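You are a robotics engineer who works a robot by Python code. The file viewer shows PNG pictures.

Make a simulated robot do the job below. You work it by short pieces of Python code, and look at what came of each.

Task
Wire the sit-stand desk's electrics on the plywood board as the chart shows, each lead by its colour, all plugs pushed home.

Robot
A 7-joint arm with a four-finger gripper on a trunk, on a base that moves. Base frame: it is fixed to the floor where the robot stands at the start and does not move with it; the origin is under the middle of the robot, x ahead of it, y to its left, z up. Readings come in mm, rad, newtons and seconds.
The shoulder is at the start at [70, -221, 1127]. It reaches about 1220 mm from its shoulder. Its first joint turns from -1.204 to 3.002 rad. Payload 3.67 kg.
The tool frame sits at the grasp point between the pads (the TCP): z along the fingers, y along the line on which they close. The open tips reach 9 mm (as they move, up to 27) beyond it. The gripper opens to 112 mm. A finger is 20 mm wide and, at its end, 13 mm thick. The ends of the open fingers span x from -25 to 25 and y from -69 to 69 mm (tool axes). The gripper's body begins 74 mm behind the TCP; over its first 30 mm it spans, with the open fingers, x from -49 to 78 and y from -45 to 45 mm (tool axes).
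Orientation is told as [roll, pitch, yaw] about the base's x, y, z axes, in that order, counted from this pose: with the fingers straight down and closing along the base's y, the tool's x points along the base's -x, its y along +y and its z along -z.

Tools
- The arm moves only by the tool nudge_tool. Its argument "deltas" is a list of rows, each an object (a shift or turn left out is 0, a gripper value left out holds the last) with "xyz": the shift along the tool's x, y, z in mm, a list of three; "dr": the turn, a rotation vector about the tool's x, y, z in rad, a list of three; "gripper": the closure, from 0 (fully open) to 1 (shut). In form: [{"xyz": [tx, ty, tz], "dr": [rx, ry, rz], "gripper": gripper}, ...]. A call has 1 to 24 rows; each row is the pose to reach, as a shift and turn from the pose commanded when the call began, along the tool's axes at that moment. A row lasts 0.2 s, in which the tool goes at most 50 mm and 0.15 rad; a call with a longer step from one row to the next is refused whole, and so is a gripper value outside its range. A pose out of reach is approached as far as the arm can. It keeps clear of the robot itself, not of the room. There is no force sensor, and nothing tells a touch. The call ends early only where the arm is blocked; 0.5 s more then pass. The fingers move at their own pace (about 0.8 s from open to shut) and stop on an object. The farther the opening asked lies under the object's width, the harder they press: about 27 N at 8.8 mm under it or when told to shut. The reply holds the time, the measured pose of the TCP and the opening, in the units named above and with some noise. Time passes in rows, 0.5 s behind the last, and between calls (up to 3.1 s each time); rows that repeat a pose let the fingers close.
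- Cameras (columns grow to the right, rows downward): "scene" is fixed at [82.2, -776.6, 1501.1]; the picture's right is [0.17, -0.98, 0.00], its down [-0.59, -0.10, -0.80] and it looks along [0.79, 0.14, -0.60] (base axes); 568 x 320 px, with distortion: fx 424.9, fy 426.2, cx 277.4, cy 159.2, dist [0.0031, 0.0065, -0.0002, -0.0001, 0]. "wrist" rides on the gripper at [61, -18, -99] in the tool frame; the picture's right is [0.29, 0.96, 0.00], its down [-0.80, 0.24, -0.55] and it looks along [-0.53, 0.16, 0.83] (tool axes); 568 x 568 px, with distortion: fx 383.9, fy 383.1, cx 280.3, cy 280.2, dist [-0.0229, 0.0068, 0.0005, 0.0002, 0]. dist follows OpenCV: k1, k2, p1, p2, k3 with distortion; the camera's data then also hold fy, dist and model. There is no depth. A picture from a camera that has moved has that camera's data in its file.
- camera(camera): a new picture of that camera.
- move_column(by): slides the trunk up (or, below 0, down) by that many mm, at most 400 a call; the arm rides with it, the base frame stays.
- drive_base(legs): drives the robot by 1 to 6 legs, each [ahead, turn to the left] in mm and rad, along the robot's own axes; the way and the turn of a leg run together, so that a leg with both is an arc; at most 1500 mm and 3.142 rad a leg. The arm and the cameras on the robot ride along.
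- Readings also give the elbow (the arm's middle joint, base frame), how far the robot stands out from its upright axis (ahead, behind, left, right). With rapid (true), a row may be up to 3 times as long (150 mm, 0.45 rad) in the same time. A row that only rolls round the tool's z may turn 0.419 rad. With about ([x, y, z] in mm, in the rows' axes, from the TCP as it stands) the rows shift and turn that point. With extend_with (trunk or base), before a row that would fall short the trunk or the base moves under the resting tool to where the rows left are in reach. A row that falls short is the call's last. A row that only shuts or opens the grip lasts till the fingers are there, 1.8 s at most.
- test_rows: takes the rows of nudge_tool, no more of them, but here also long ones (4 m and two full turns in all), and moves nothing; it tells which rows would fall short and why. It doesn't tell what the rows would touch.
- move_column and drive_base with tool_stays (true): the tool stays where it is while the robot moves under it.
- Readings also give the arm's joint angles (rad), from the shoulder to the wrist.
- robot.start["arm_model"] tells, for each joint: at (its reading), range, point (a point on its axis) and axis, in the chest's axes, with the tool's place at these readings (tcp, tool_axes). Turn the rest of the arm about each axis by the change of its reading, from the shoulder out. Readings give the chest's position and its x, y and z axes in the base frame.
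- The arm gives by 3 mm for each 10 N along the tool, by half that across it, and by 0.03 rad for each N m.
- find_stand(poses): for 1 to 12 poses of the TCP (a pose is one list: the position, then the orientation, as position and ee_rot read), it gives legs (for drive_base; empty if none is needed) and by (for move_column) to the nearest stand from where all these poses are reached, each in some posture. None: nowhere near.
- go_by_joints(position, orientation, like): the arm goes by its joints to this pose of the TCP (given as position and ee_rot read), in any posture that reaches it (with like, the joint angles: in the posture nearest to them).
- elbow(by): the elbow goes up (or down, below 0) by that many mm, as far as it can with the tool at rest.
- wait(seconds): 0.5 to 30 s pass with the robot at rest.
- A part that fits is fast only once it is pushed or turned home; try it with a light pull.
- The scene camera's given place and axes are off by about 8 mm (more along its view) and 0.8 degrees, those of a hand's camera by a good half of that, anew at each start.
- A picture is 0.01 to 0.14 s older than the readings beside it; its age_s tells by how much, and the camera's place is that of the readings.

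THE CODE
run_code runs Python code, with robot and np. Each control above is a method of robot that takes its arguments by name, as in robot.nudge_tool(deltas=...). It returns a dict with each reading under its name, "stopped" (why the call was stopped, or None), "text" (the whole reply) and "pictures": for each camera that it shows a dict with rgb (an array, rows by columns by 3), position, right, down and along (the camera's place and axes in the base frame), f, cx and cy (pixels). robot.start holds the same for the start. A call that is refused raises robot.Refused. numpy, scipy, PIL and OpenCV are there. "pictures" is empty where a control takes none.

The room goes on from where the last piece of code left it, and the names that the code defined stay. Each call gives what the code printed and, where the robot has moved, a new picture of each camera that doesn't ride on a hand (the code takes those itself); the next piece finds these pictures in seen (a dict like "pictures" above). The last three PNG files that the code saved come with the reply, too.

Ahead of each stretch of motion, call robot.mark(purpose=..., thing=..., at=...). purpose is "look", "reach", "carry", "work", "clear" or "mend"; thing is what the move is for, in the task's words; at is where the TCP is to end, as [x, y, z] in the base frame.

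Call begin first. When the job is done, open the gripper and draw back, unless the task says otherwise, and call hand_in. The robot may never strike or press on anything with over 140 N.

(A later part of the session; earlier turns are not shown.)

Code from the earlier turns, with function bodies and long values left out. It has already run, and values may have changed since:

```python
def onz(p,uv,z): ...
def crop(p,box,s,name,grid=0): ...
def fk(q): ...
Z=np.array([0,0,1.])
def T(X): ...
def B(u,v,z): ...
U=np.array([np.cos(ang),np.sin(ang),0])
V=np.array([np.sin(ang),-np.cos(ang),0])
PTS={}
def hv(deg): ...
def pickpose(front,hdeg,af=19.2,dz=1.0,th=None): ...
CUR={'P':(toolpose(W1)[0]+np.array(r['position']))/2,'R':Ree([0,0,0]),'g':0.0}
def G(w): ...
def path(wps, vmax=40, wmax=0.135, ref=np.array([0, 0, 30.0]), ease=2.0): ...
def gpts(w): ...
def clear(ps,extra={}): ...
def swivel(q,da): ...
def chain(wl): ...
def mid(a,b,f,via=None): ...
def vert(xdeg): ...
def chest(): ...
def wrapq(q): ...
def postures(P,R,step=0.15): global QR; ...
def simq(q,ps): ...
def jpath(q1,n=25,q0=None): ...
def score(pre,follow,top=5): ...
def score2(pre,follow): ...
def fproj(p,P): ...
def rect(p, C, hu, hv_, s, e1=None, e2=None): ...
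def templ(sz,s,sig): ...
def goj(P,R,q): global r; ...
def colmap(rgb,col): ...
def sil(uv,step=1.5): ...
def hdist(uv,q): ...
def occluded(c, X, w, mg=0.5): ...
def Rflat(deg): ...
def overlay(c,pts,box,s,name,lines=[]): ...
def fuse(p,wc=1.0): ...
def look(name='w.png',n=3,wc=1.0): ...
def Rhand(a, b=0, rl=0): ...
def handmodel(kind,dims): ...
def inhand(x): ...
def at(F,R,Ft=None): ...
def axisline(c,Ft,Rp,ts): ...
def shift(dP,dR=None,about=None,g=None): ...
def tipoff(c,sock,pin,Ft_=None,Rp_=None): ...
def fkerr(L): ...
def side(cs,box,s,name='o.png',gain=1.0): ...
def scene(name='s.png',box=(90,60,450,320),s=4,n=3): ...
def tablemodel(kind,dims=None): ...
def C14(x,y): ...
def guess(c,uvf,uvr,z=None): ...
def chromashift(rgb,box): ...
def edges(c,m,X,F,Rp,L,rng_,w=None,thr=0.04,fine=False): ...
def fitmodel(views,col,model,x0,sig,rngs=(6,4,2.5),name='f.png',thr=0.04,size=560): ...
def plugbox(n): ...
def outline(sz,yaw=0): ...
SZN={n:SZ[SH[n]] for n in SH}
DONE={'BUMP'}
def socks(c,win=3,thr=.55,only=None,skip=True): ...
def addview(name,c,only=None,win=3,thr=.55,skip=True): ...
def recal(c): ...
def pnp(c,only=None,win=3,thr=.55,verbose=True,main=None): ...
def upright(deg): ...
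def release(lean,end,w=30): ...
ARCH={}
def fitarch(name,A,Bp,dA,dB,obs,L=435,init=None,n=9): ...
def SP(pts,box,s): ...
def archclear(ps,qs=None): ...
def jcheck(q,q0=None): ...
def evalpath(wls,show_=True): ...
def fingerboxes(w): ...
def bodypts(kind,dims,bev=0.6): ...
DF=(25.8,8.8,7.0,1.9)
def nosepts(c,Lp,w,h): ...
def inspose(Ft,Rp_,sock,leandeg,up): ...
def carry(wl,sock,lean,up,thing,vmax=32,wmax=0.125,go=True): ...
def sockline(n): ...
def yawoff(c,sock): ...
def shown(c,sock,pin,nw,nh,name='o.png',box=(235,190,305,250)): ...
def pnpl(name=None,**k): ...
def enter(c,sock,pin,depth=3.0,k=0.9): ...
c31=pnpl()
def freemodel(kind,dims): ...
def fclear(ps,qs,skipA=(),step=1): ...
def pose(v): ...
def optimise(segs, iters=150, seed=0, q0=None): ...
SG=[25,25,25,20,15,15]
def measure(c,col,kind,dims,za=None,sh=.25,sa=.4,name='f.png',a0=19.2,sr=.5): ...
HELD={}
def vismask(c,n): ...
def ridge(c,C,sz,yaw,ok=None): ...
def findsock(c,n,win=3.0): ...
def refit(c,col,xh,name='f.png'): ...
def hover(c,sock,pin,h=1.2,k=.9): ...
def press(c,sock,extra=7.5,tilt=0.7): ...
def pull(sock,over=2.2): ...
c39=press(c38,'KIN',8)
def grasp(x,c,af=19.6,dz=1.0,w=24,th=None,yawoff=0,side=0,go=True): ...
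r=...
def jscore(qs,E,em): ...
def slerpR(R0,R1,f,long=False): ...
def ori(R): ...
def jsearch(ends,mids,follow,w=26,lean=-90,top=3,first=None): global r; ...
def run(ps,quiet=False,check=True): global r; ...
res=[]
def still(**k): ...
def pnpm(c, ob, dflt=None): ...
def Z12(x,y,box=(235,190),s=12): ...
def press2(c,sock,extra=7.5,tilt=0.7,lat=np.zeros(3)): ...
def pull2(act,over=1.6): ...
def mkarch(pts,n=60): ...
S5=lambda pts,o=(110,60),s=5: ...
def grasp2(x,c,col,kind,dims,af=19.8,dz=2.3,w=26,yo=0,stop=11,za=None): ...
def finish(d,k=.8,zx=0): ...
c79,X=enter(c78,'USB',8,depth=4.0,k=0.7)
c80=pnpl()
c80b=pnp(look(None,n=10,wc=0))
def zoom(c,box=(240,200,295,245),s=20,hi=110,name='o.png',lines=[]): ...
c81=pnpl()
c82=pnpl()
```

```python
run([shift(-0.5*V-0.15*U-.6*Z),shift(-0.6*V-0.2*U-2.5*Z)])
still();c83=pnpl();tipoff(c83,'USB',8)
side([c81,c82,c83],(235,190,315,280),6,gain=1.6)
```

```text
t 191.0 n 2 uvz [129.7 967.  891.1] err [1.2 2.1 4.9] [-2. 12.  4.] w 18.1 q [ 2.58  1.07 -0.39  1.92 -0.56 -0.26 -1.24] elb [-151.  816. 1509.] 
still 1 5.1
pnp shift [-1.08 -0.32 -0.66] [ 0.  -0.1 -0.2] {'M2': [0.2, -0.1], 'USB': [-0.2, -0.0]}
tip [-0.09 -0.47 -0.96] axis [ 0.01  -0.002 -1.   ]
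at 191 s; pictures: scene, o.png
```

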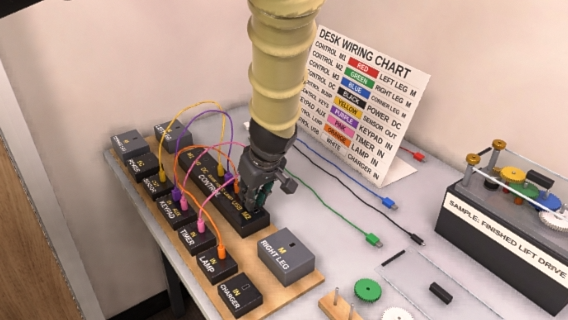

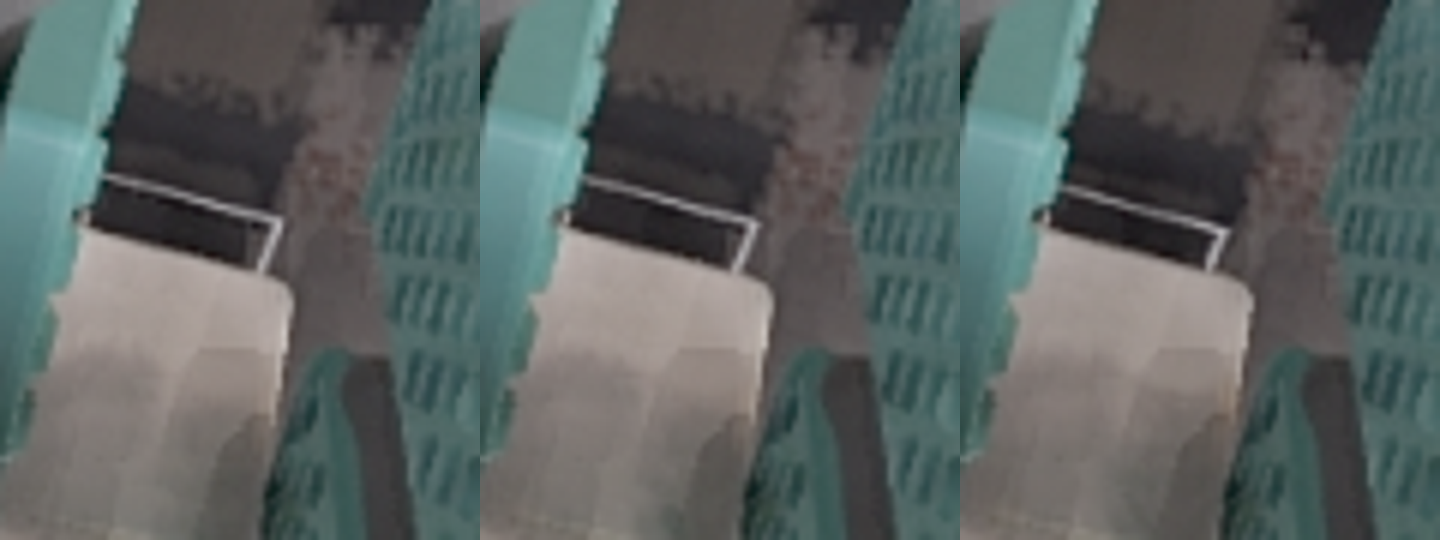

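```python
press2(c83,'USB',extra=8,tilt=0.9,lat=0.2*V)
still();c84=pnpl();tipoff(c84,'USB',0);clear([(c84['Pt'],c84['Rt'],G(18))])
side([c83,c84],(225,170,325,320),6,gain=1.6)
```

```text
tip [-0.17 -0.46  7.04] axis [ 0.01  -0.002 -1.   ]
t 191.9 n 3 uvz [129.9 968.3 883.5] err [0.8 3.2 7.8] [-6. 19.  2.] w 18.1 q [ 2.55  1.06 -0.37  1.92 -0.57 -0.25 -1.23] elb [-144.  821. 1506.] 
still 1 1.7
pnp shift [-0.72 -0.9  -0.17] [ 0.1 -0.1 -0. ] {'M2': [0.1, -0.0]}
tip [-0.25 -0.38  0.51] axis [ 0.003  0.001 -1.   ]
rows 1 clear {'board': (37.7, 0), 'ctl': (2.6, 0), 'pCLAMP': (30.0, 0)}
at 192 s; pictures: scene, o.png
```

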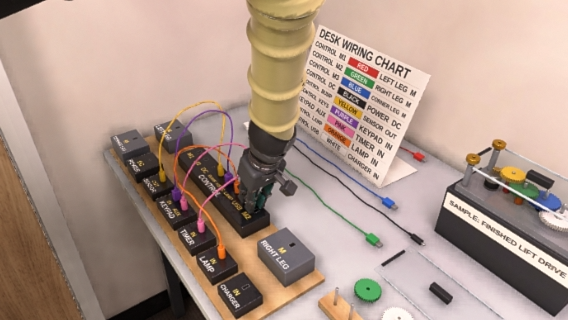

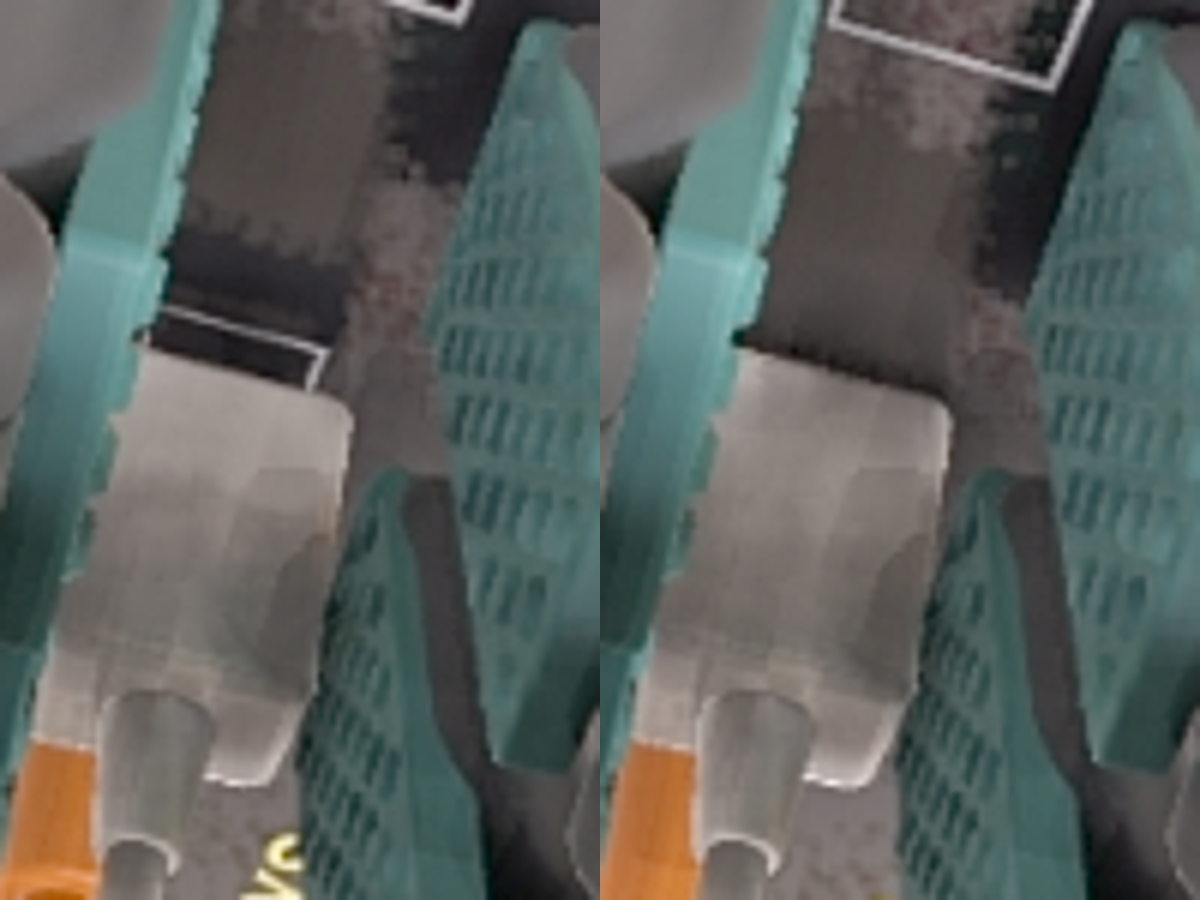

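```python
pull2(r['position'][2],1.8)
still();c85=pnpl();tipoff(c85,'USB',0)
side([c31,c39,c84,c85],(240,205,295,255),6,gain=1.7)
p=scene('s.png',(190,90,300,170),10,n=6)
```

```text
t 192.7 n 2 uvz [129.9 968.4 883.9] err [ 1.4  3.5 -0.9] [-2. -5.  7.] w 18.1 q [ 2.55  1.05 -0.38  1.93 -0.57 -0.25 -1.23] elb [-138.  818. 1513.] 
still 0 4.2
pnp shift [-0.79 -0.52 -0.4 ] [ 0.1 -0.1 -0. ] {'M2': [0.1, -0.1]}
tip [ 0.01 -0.54 -0.03] axis [-0.006 -0.002 -1.   ]
at 193 s; pictures: scene, o.png, s.png
```

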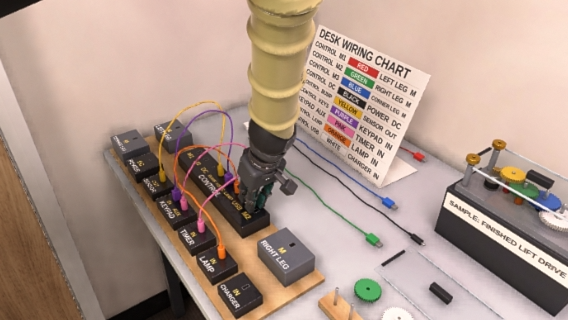

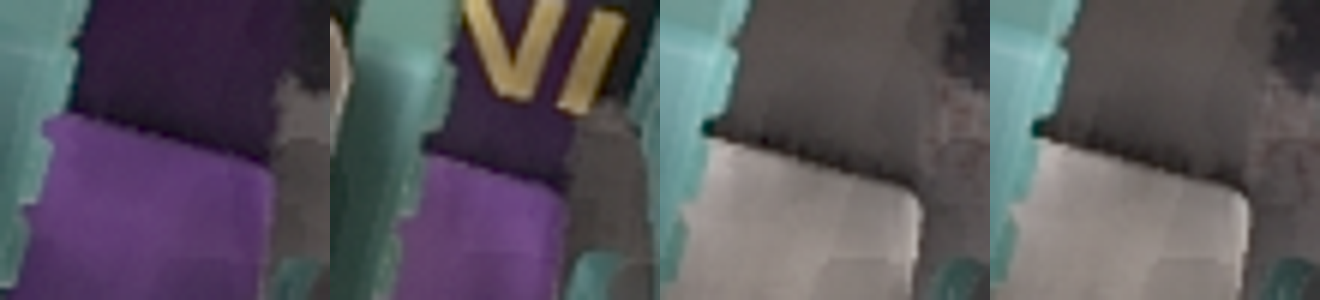

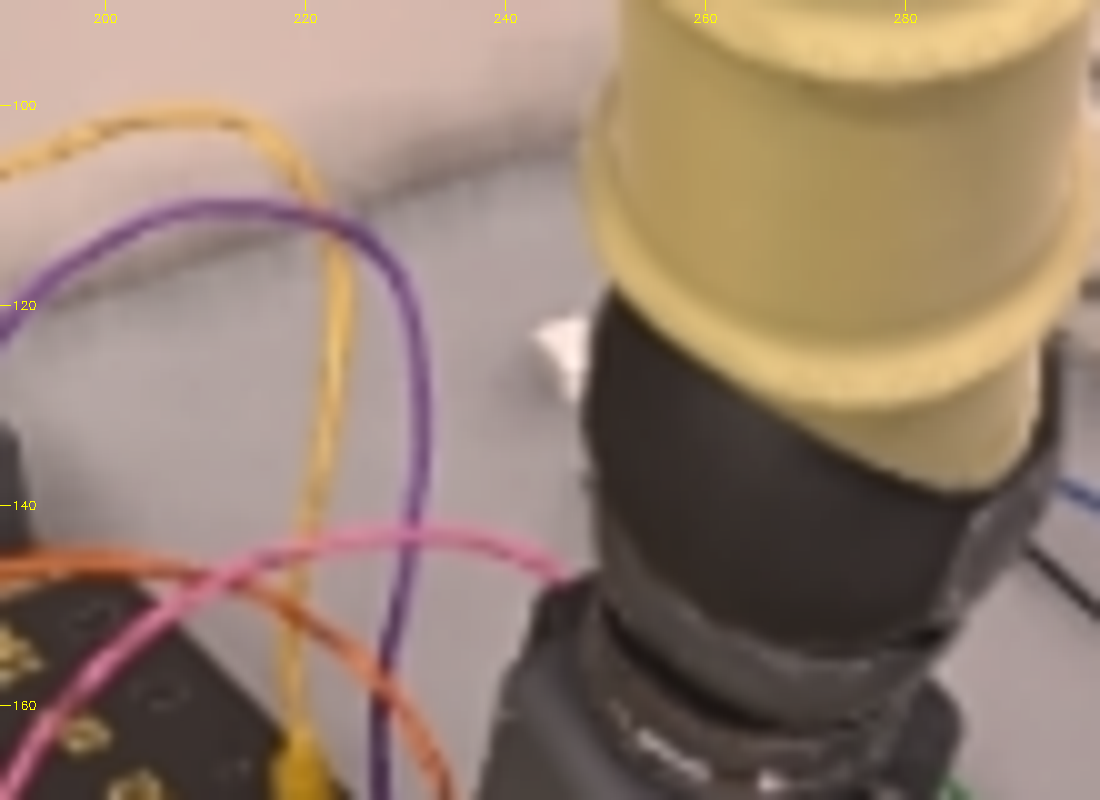

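```python
DONE.add('USB');plugbox('USB');HELD.clear()
cw=look(None,n=6);cw=pnp(cw)
crop(cw,(0,270,100,380),9,'o.png',10)
print(T(onz(p,(246,124),807)).round())
```

```text
pnp shift [-0.41  0.45 -0.28] [-0.1 -0.   0. ] {'M2': [-0.0, -0.1]}
[ 503. 1179.  807.]
at 193 s; pictures: o.png
```

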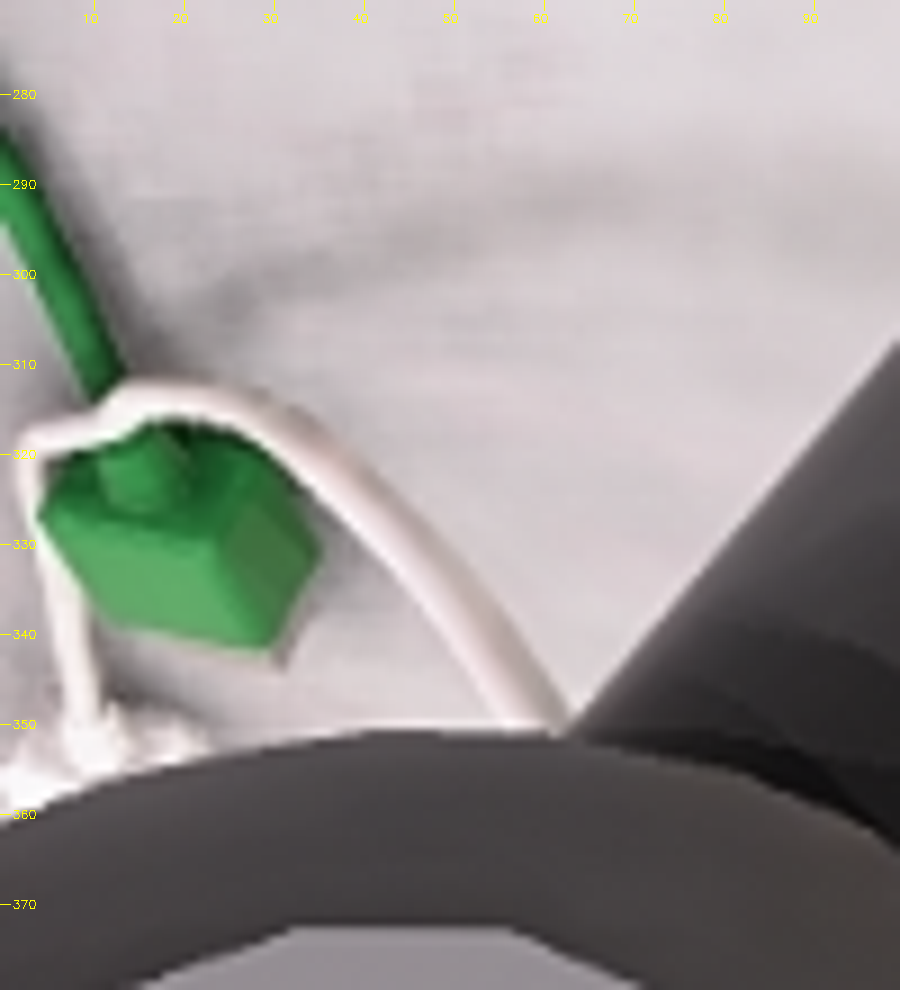

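```python
ARCH['white']=mkarch([[159,968,885],[165,975,930],[205,1010,950],[270,1070,900],[335,1125,830],[385,1160,808],[480,1175,807]])
P0,R0=CUR['P'].copy()-1.5*Z,CUR['R'].copy()
Pg,Rg=pickpose(B(514,1182,0),12,af=19.8,dz=2.3)
F0,Rp0=inhand([19.8,3.4,-.4,21,0,0])
Pi,Ri=inspose(F0,Rp0,PTS['CHARGER'],180,14)
for q in postures(Pi,Ri,.3): print(q.round(2),T(chest()[0]+chest()[1]@fk(q)[2][3]).round())
print(T(chest()[0]+chest()[1]@fk(q)[2][1]).round())
st=[(P0+28*Z+18*hv(180),R0,G(27))]
for name,v1,v2 in [('back',[[130,1050,960,165,0,0],[300,1170,1000,90,15,0],[440,1190,930,30,50,0]],[[430,1180,950,25,45,0],[250,1150,1010,80,0,0],[40,1030,1000,150,-20,0]]),
                   ('front/front',[[130,1040,960,195,0,0],[310,1165,990,295,22,0],[440,1185,935,350,50,0]],[[440,1175,980,355,50,0],[250,1040,1110,300,0,0],[50,920,1060,215,-10,0]])]:
    segs=[dict(start=st,via=[(v,SG) for v in v1],end=[(Pg+55*Z,Rg)],skip=('pink',),trim=(3,3)),
          dict(via=[],end=[(Pg,Rg)],trim=(9,9)),
          dict(start=[(Pg+45*Z,Rg)],via=[(v,SG) for v in v2],end=[(Pi+40*Z,Ri),(Pi,Ri)],skip=('white',),trim=(3,3))]
    print(name);res.append(optimise(segs,iters=140))
```

```text
[ 2.69  0.93 -0.98  2.11 -2.13  0.35  0.12] [-140.  791. 1573.]
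[ 2.38  0.78 -0.91  2.11 -1.79  0.6  -0.1 ] [ -23.  837. 1560.]
[ 2.12  0.62 -0.91  2.11 -1.62  0.87 -0.16] [  89.  866. 1515.]
[ 1.88  0.47 -0.95  2.11 -1.49  1.14 -0.15] [ 188.  874. 1441.]
[ 1.65  0.33 -1.02  2.11 -1.37  1.41 -0.11] [ 266.  862. 1344.]
[  65.  381. 1324.]
back
score 0.75 [[110.0, 1039.0, 960.0, 161.0, -1.0, 0.0], [300.0, 1170.0, 1000.0, 95.0, 12.0, 18.0], [447.0, 1177.0, 930.0, 30.0, 50.0, 0.0], [433.0, 1190.0, 943.0, 25.0, 42.0, 12.0], [262.0, 1150.0, 1024.0, 81.0, 0.0, 0.0], [39.0, 1030.0, 1000.0, 150.0, -12.0, 0.0]]
   rows,mg,j6,dq,elbow u,u,z,(box,arch) [28.0, 0.28, 0.05, 0.2, -158.0, 143.0, 1367.0, (68, 38)]
   rows,mg,j6,dq,elbow u,u,z,(box,arch) [4.0, 0.34, 0.87, 0.05, 144.0, 156.0, 1316.0, None]
   rows,mg,j6,dq,elbow u,u,z,(box,arch) [34.0, 0.34, 0.73, 0.21, 122.0, 372.0, 1324.0, (87, 87)]
front/front
score -0.89 [[118.0, 1058.0, 987.0, 203.0, -2.0, -11.0], [310.0, 1184.0, 971.0, 295.0, 24.0, 5.0], [468.0, 1173.0, 950.0, 356.0, 42.0, -10.0], [449.0, 1180.0, 986.0, 354.0, 43.0, 0.0], [251.0, 1045.0, 1115.0, 300.0, -4.0, 2.0], [3.0, 929.0, 1079.0, 207.0, -3.0, -8.0]]
   rows,mg,j6,dq,elbow u,u,z,(box,arch) [33.0, 0.28, 0.25, 0.15, -159.0, 213.0, 1335.0, (71, 25)]
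   rows,mg,j6,dq,elbow u,u,z,(box,arch) [4.0, 1.11, 0.67, 0.05, 64.0, 83.0, 1291.0, None]
   rows,mg,j6,dq,elbow u,u,z,(box,arch) [37.0, 0.0, 0.22, 0.25, -213.0, 231.0, 1298.0, (79, 87)]
at 193 s; pictures: none, as the robot has not moved
```

```python
ps=release(180,[pose([125,1042,960,161,-1,0]),pose([300,1170,995,95,12,15]),pose([447,1177,930,30,50,0]),(Pg+55*Z,Rg)],w=27)
qs,E,em=simq(np.array(r['joint angles']),ps);print(jscore(qs,E,em),len(ps),qs[-1].round(2));clear(ps[4:]);archclear(ps[4:],qs[4:])
robot.mark(purpose='reach',thing='white lead, second plug',at=[float(a) for a in Pg.round()])
run(ps)
still();c86=look()
p=scene('s.png',(110,60,360,300),5,n=6)
```

```text
(np.float64(0.9281259919832694), (np.float64(0.28), np.float64(0.04), np.float64(0.2), np.float64(-162.0), np.float64(157.0), np.float64(1370.0))) 31 [ 1.77  0.61  0.06  1.24 -1.46  0.91 -2.65]
rows 27 clear {'pUSB': (36.1, 0)}
arches {'purple': (43, 26, 'forearm'), 'pink': (2, 0, 'fingers'), 'white': (22, 0, 'fingers')}
t 196.5 n 16 uvz [ 263.5 1171.2 1040.5] err [0.9 2.5 2.8] [-2. -1.  7.] w 27.5 q [ 2.4   0.88  0.04  1.56 -0.93 -0.58 -2.08] elb [ -38.  839. 1549.] 
t 200.0 n 15 uvz [ 482.1 1175.   891.7] err [3.4 0.5 1.4] [-0. -1.  4.] w 27.5 q [ 1.76  0.64  0.12  1.23 -1.52  0.87 -2.64] elb [ 143.  894. 1364.] 
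still 1 2.2
at 200 s; pictures: scene, w.png, s.png
```

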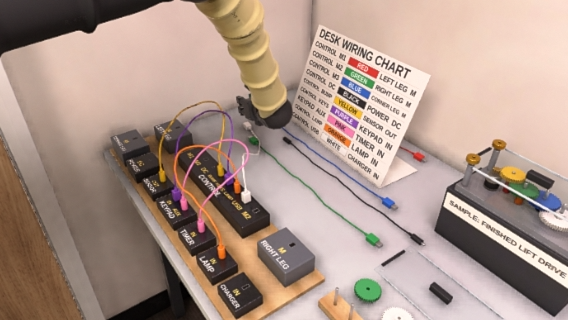

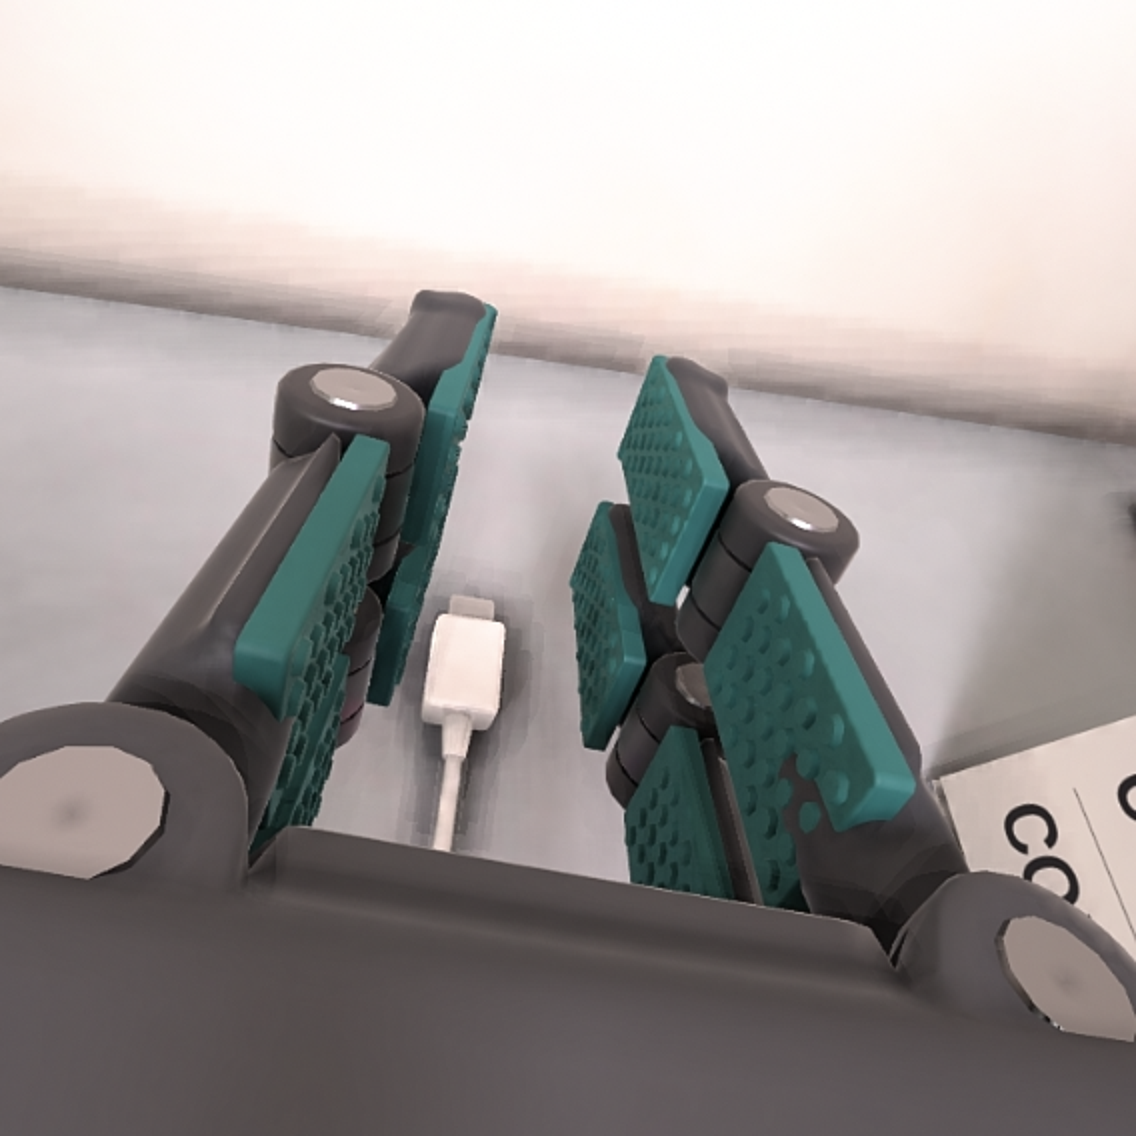

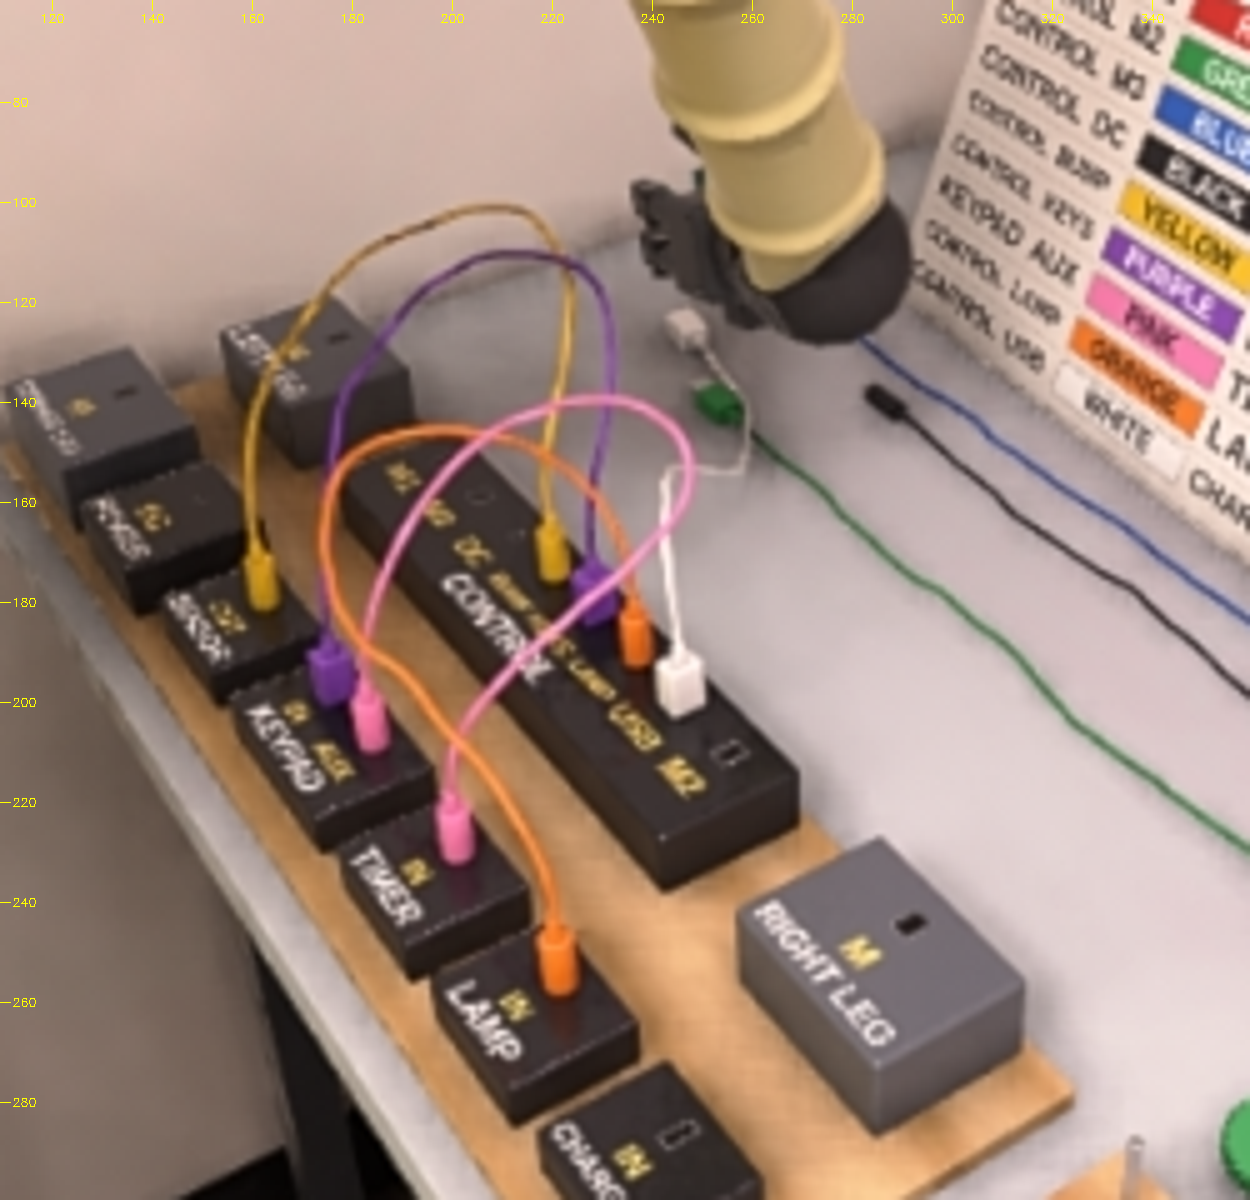

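```python
c86=look(None)
g=guess(c86,(470,632),(458,715));print(np.round(g,1))
x=fitmodel([(c86,None)],'white',tablemodel('f',DF),[g[0],g[1],807,g[3]],[6,6,.05,8],rngs=(7,4,2.5),name='o.png')
if abs(x[0]-g[0])<4 and abs(x[1]-g[1])<3 and abs(x[3]-g[3])<5:
    c87,x2,d=grasp2(x,c86,'white','f',DF)
```

```text
[ 508.7 1179.8  806.5    9.4]
fit [ 509.79 1179.26  807.      7.53] n [104] med px 0.16
rows 5 clear {'table': (13.3, 4)}
t 201.3 n 5 uvz [ 473.5 1176.4  849.5] err [0.6 1.8 3.2] [ 4. -1.  1.] w 26.2 q [ 1.65  0.62  0.11  1.1  -1.58  0.97 -2.57] elb [ 158.  892. 1321.] 
still 3 6.7
fit [ 509.38 1178.96  807.      7.74] n [121] med px 0.26
left to go [  0.    -1.21 -13.25]
at 201 s; pictures: scene, o.png, f.png
```

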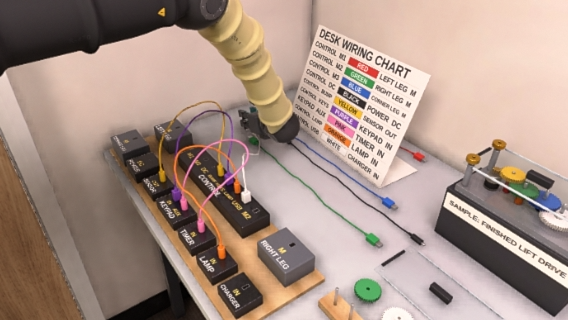

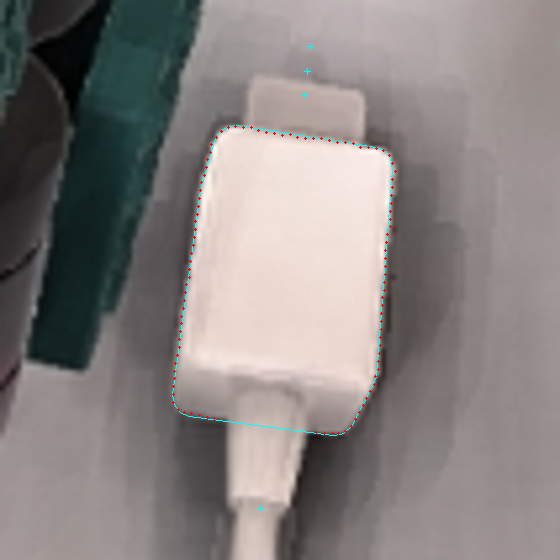

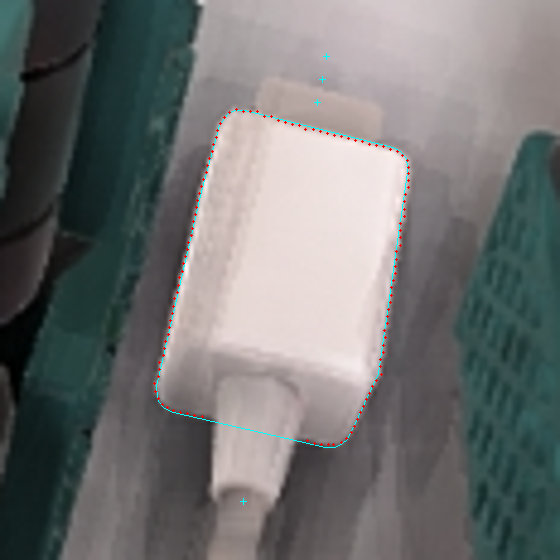

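```python
finish(d,zx=-.4)
still();c88=look(); HELD.update(kind='f',dims=DF,nose=(8,6,2.25)); xh=measure(c88,'white','f',DF); Ft,Rp=inhand(xh)
Pi,Ri=inspose(Ft,Rp,PTS['CHARGER'],180,14)
segs=[dict(start=[shift(45*Z)[:2]],via=[([420,1180,930,25,42,8],SG),([250,1150,985,85,0,0],SG),([30,1030,965,155,-14,0],SG)],end=[(Pi+38*Z+8*V,Ri),(Pi,Ri)],skip=('white',),trim=(3,3))]
sc,wls=optimise(segs,iters=150);ps,qs=evalpath(wls)
```

```text
t 202.6 n 4 uvz [ 473.9 1175.5  835.3] err [1.  1.9 1.8] [-3. -6.  5.] w 18.0 q [ 1.62  0.61  0.12  1.09 -1.57  0.97 -2.58] elb [ 161.  890. 1309.] 
still 0 6.7
prior h,a 5.46 21.32
fit [21.31  5.36  0.01 21.3   1.26 -0.13] n [79] med px 0.13
score 0.0 [[423.0, 1180.0, 921.0, 27.0, 42.0, 8.0], [249.0, 1148.0, 985.0, 83.0, 0.0, 7.0], [30.0, 1030.0, 972.0, 155.0, -14.0, 0.0]]
   rows,mg,j6,dq,elbow u,u,z,(box,arch) [33.0, 0.38, 0.64, 0.18, 118.0, 338.0, 1315.0, (63, 80)]
rows 32 clear {'table': (10.4, 0), 'front': (18.5, 31)}
arches {'purple': (35, 0, 'forearm'), 'white': (6, 0, 'wrist')}
margins [0.86 0.53 1.53 0.38 0.75 0.89 0.41] j6min 0.64 dq 0.18 err 0.000 elbow u 118.0 339.0 zmin 1316.0 end [ 2.05  0.58 -0.92  2.12 -1.56  0.95 -0.19]
at 203 s; pictures: scene, w.png, f.png
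```

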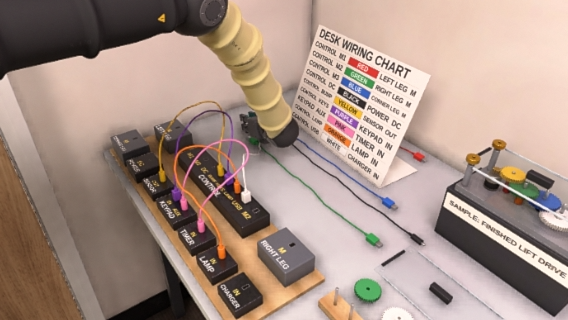

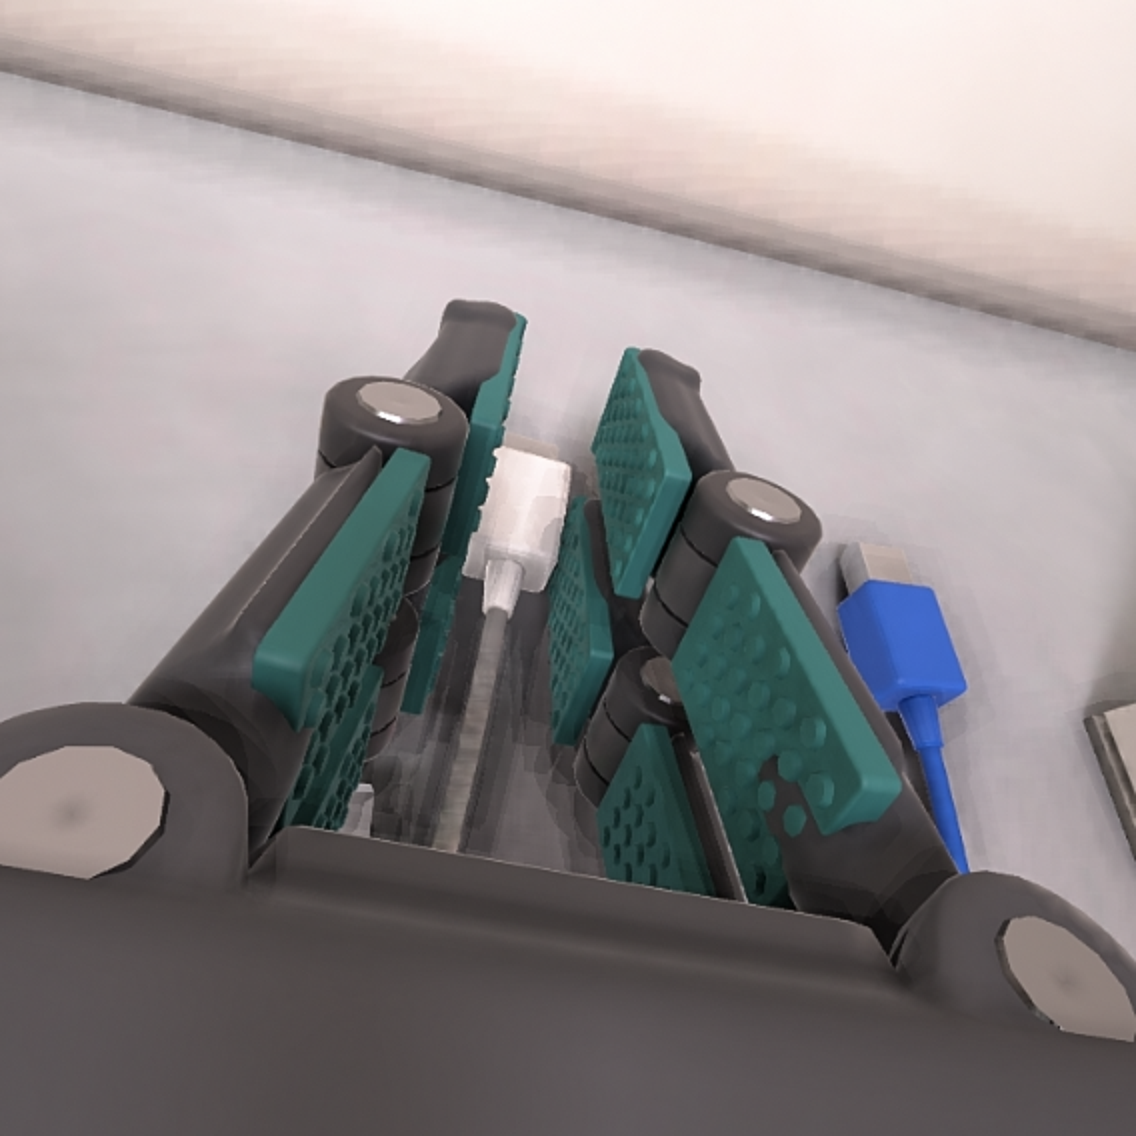

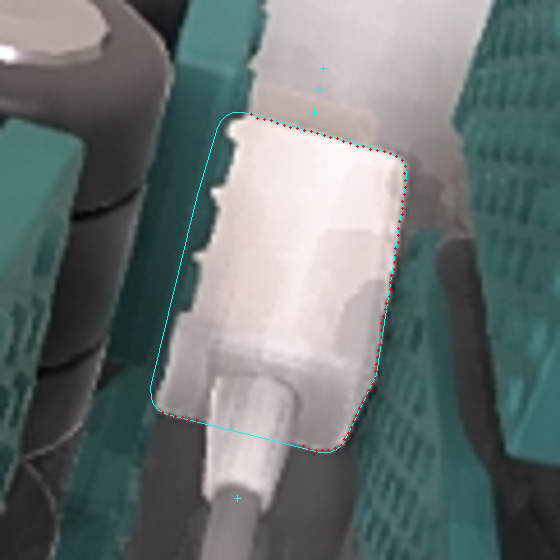

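```python
ps=path(wls[0],vmax=34,wmax=.128)
robot.mark(purpose='carry',thing='white lead, second plug to CHARGER IN',at=[float(a) for a in (Pi-14*Z).round()])
run(ps+[ps[-1]])
still();c89=pnp(look(),main='CHARGER')
xh2=fitmodel([(c89,c89['w'])],'white',handmodel('f',DF),xh,[.4,.2,.6,.4,1.5,.5],rngs=(4,2.5),name='f.png',thr=.02)
tipoff(c89,'CHARGER',8);tipoff(c89,'CHARGER',8,*inhand(xh2));yawoff(c89,'CHARGER')
shown(c89,'CHARGER',8,6,2.25)
```

```text
t 206.7 n 18 uvz [ 205.1 1152.2 1028.5] err [2.4 1.7 1.7] [ 1. -4.  3.] w 18.0 q [ 1.99  0.15 -0.87  1.46 -2.09  1.03 -0.4 ] elb [ 330.  789. 1514.] 
t 210.6 n 18 uvz [-63.3 845.3 890.3] err [0.4 2.  1.1] [-2.  1.  8.] w 18.0 q [ 2.04  0.58 -0.92  2.11 -1.55  0.96 -0.19] elb [ 123.  865. 1499.] 
still 0 5.8
pnp shift [-0.76  0.52  0.31] [-0.6  0.6 -1. ] {'M2': [-0.5, 0.1], 'CHARGER': [0.0, -0.0]}
fit [21.34  5.34 -0.13 21.31  0.76 -0.37] n [79] med px 0.14
tip [-0.72  1.88  7.11] axis [ 0.001  0.003 -1.   ]
tip [-0.71  2.09  7.09] axis [ 0.     0.012 -1.   ]
yaw off -0.74
at 211 s; pictures: scene, w.png, f.png, o.png
```

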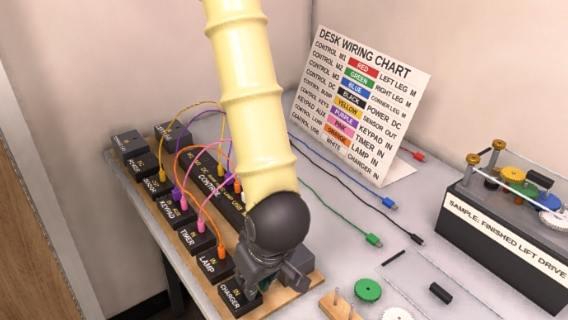

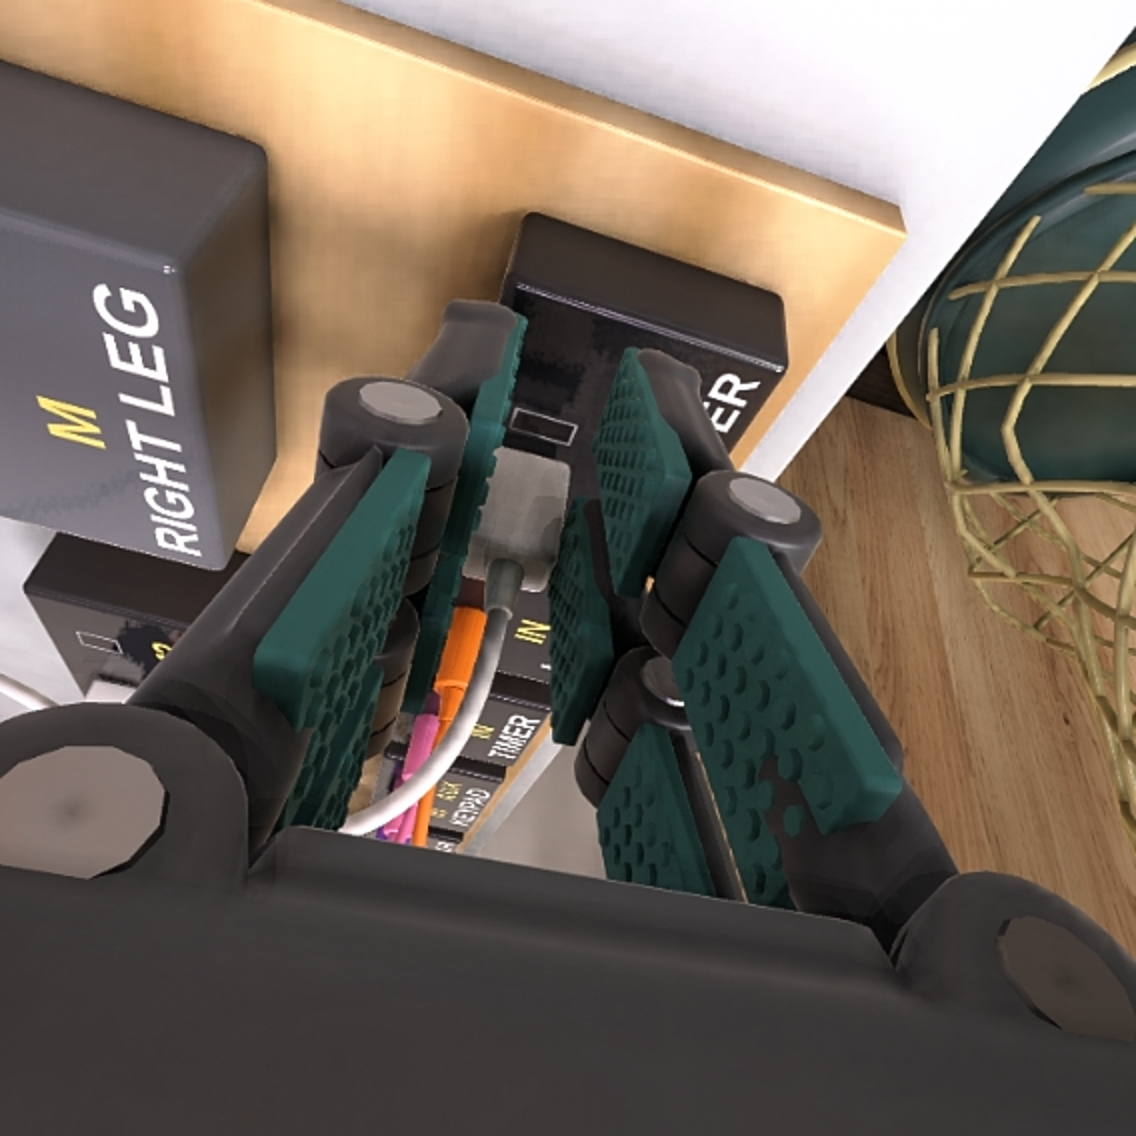

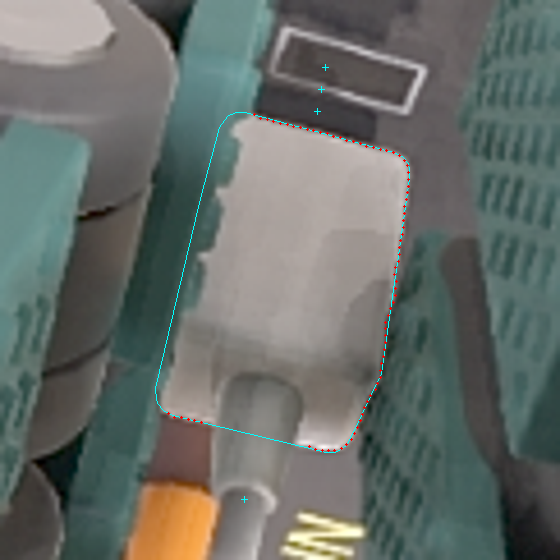

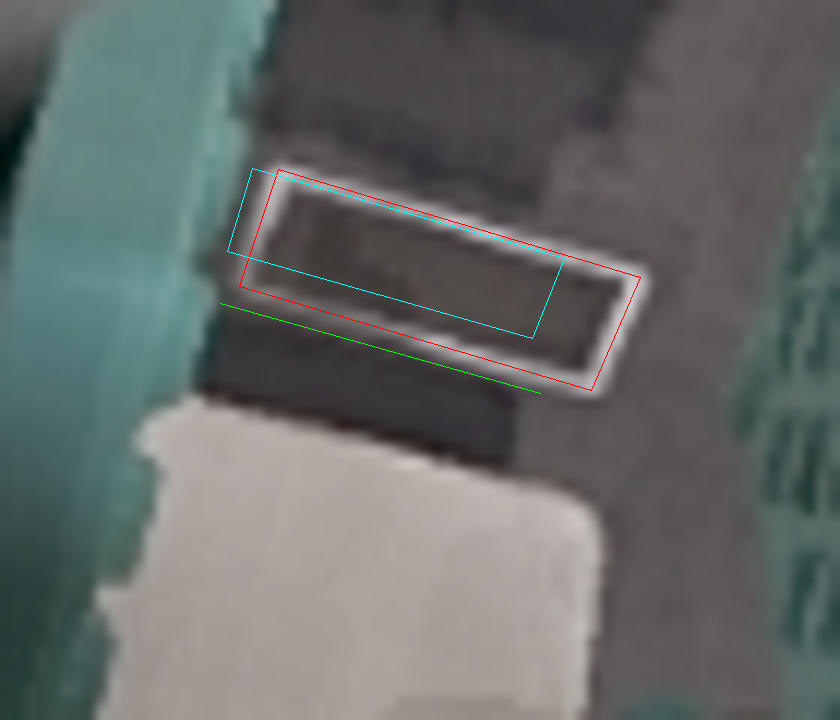

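```python
xh=xh2;Ft,Rp=inhand(xh)
robot.mark(purpose='work',thing='white plug into CHARGER IN',at=[float(a) for a in inspose(Ft,Rp,PTS['CHARGER'],180,0)[0].round()])
def hov(c,sock,pin,h=1.2,k=.85,off=np.zeros(3),yaw=0):
    X,ax=tipoff(c,sock,pin);dxy=(off-X)*[1,1,0]*k;dz=X[2]-h;tp=Ft+pin*Rp[:,0];dr=np.radians(yaw)*Z
    run([shift(dxy*.8-dz*.45*Z,dr*.7,tp),shift(dxy-dz*Z,dr,tp)])
    still();c2=pnp(look(None),main=sock);X,ax=tipoff(c2,sock,pin);return c2,X
c90,X=hov(c89,'CHARGER',9,h=1.0,k=.85,off=B(-.3,0,0),yaw=-.5);yawoff(c90,'CHARGER')
shown(c90,'CHARGER',8,6,2.25)
```

```text
tip [-0.71  2.11  6.09] axis [ 0.     0.012 -1.   ]
t 211.3 n 2 uvz [-63.5 845.5 884. ] err [-0.1  4.1 -0.1] [-1.  2.  7.] w 18.0 q [ 2.03  0.58 -0.91  2.11 -1.54  0.96 -0.19] elb [ 123.  870. 1494.] 
still 0 5.6
pnp shift [-0.32 -0.01  0.74] [-0.7  0.9 -0.6] {'M2': [-0.4, 0.2], 'CHARGER': [0.0, -0.0]}
tip [-0.27  0.82  0.97] axis [ 0.001  0.01  -1.   ]
yaw off -0.44
at 211 s; pictures: scene, o.png
```

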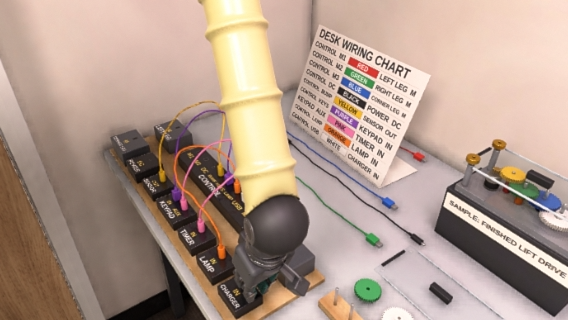

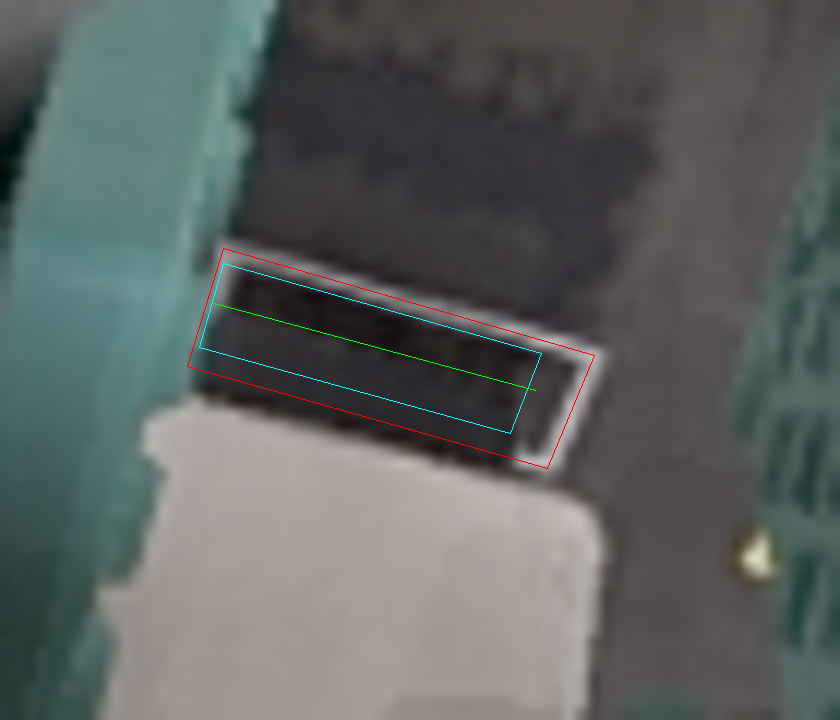

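```python
def ent(c,sock,pin,dxy,depth=4.5,pre=.3):
    X,ax=tipoff(c,sock,pin);h=X[2]
    run([shift(dxy*.9-max(0,h-pre)*.5*Z),shift(dxy-(h+.6)*Z),shift(dxy-(h+depth*.55)*Z),shift(dxy-(h+depth)*Z)])
    still();c2=pnpl();X2,ax=tipoff(c2,sock,pin);return c2,X2
c91,X=ent(c90,'CHARGER',9,-0.9*V-0.1*U,depth=5)
side([c90,c91],(235,180,315,280),8,gain=1.6)
```

```text
tip [-0.27  0.82  0.97] axis [ 0.001  0.01  -1.   ]
t 212.5 n 4 uvz [-63.5 844.4 881.9] err [-0.   4.   3.7] [-1.  3.  8.] w 18.0 q [ 2.03  0.59 -0.9   2.11 -1.54  0.96 -0.2 ] elb [ 117.  872. 1492.] 
still 1 1.8
pnp shift [0.01 0.23 0.29] [-0.3  0.3 -0.2] {'M2': [-0.1, 0.1]}
tip [ 0.21  0.5  -1.98] axis [ 0.003  0.011 -1.   ]
at 213 s; pictures: scene, o.png
```

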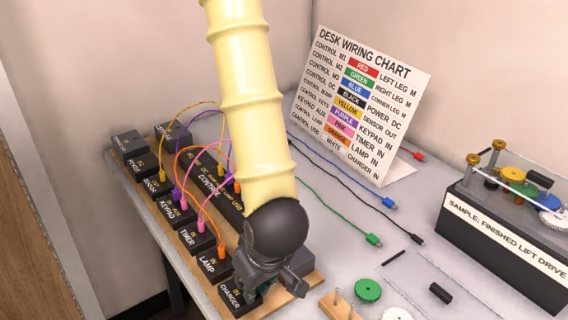

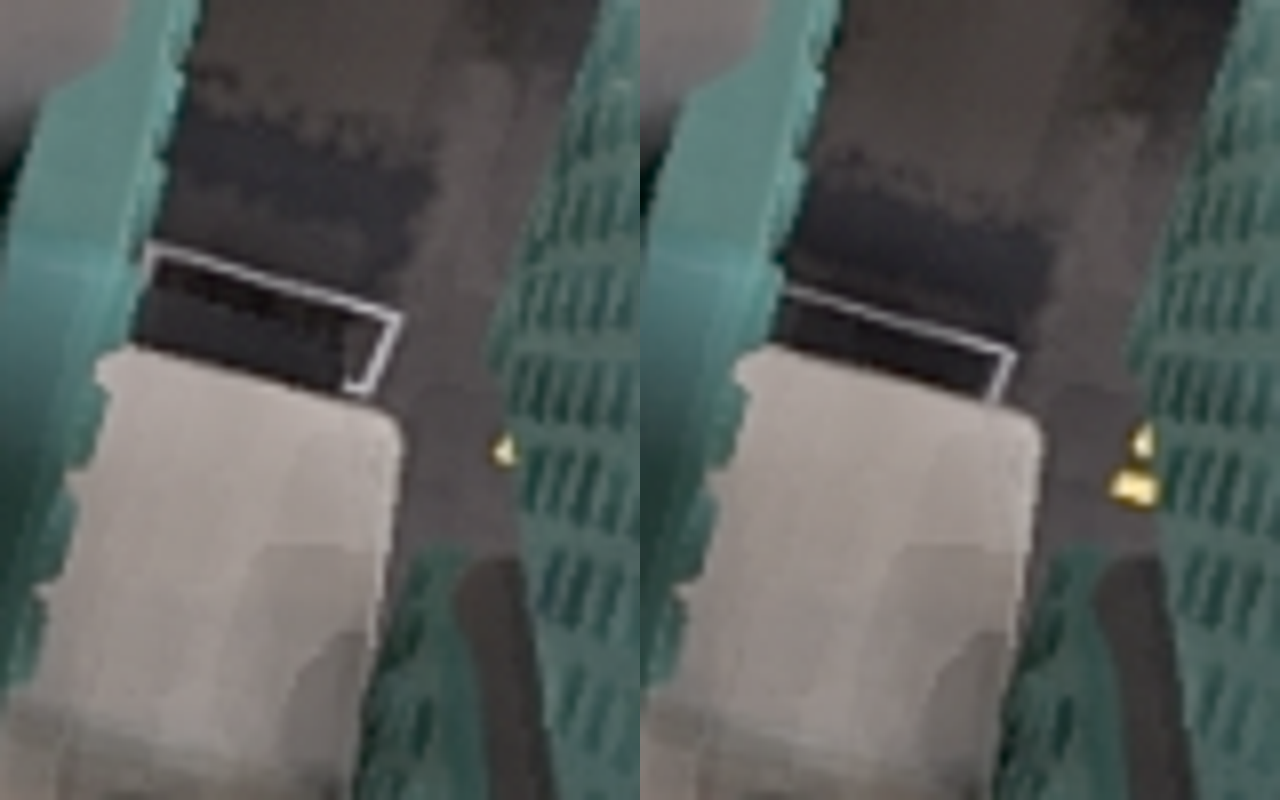

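```python
press2(c91,'CHARGER',extra=7.2,tilt=0.7)
still();c92=pnpl();tipoff(c92,'CHARGER',0);clear([(c92['Pt'],c92['Rt'],G(18))])
side([c91,c92],(225,170,325,320),6,gain=1.6)
```

```text
tip [0.18 0.41 7.02] axis [ 0.003  0.011 -1.   ]
t 213.4 n 3 uvz [-64.  842.4 875.4] err [-0.9  2.   7.1] [-1. 15.  5.] w 18.0 q [ 2.02  0.6  -0.89  2.1  -1.53  0.95 -0.2 ] elb [ 113.  870. 1486.] 
still 1 7.1
pnp shift [-0.31  0.37 -0.36] [ 0.2 -0.4 -0.6] {'M2': [-0.1, -0.2]}
tip [-0.1   0.45  0.78] axis [ 0.001  0.01  -1.   ]
rows 1 clear {'board': (29.5, 0), 'front': (6.9, 0)}
at 213 s; pictures: scene, o.png
```

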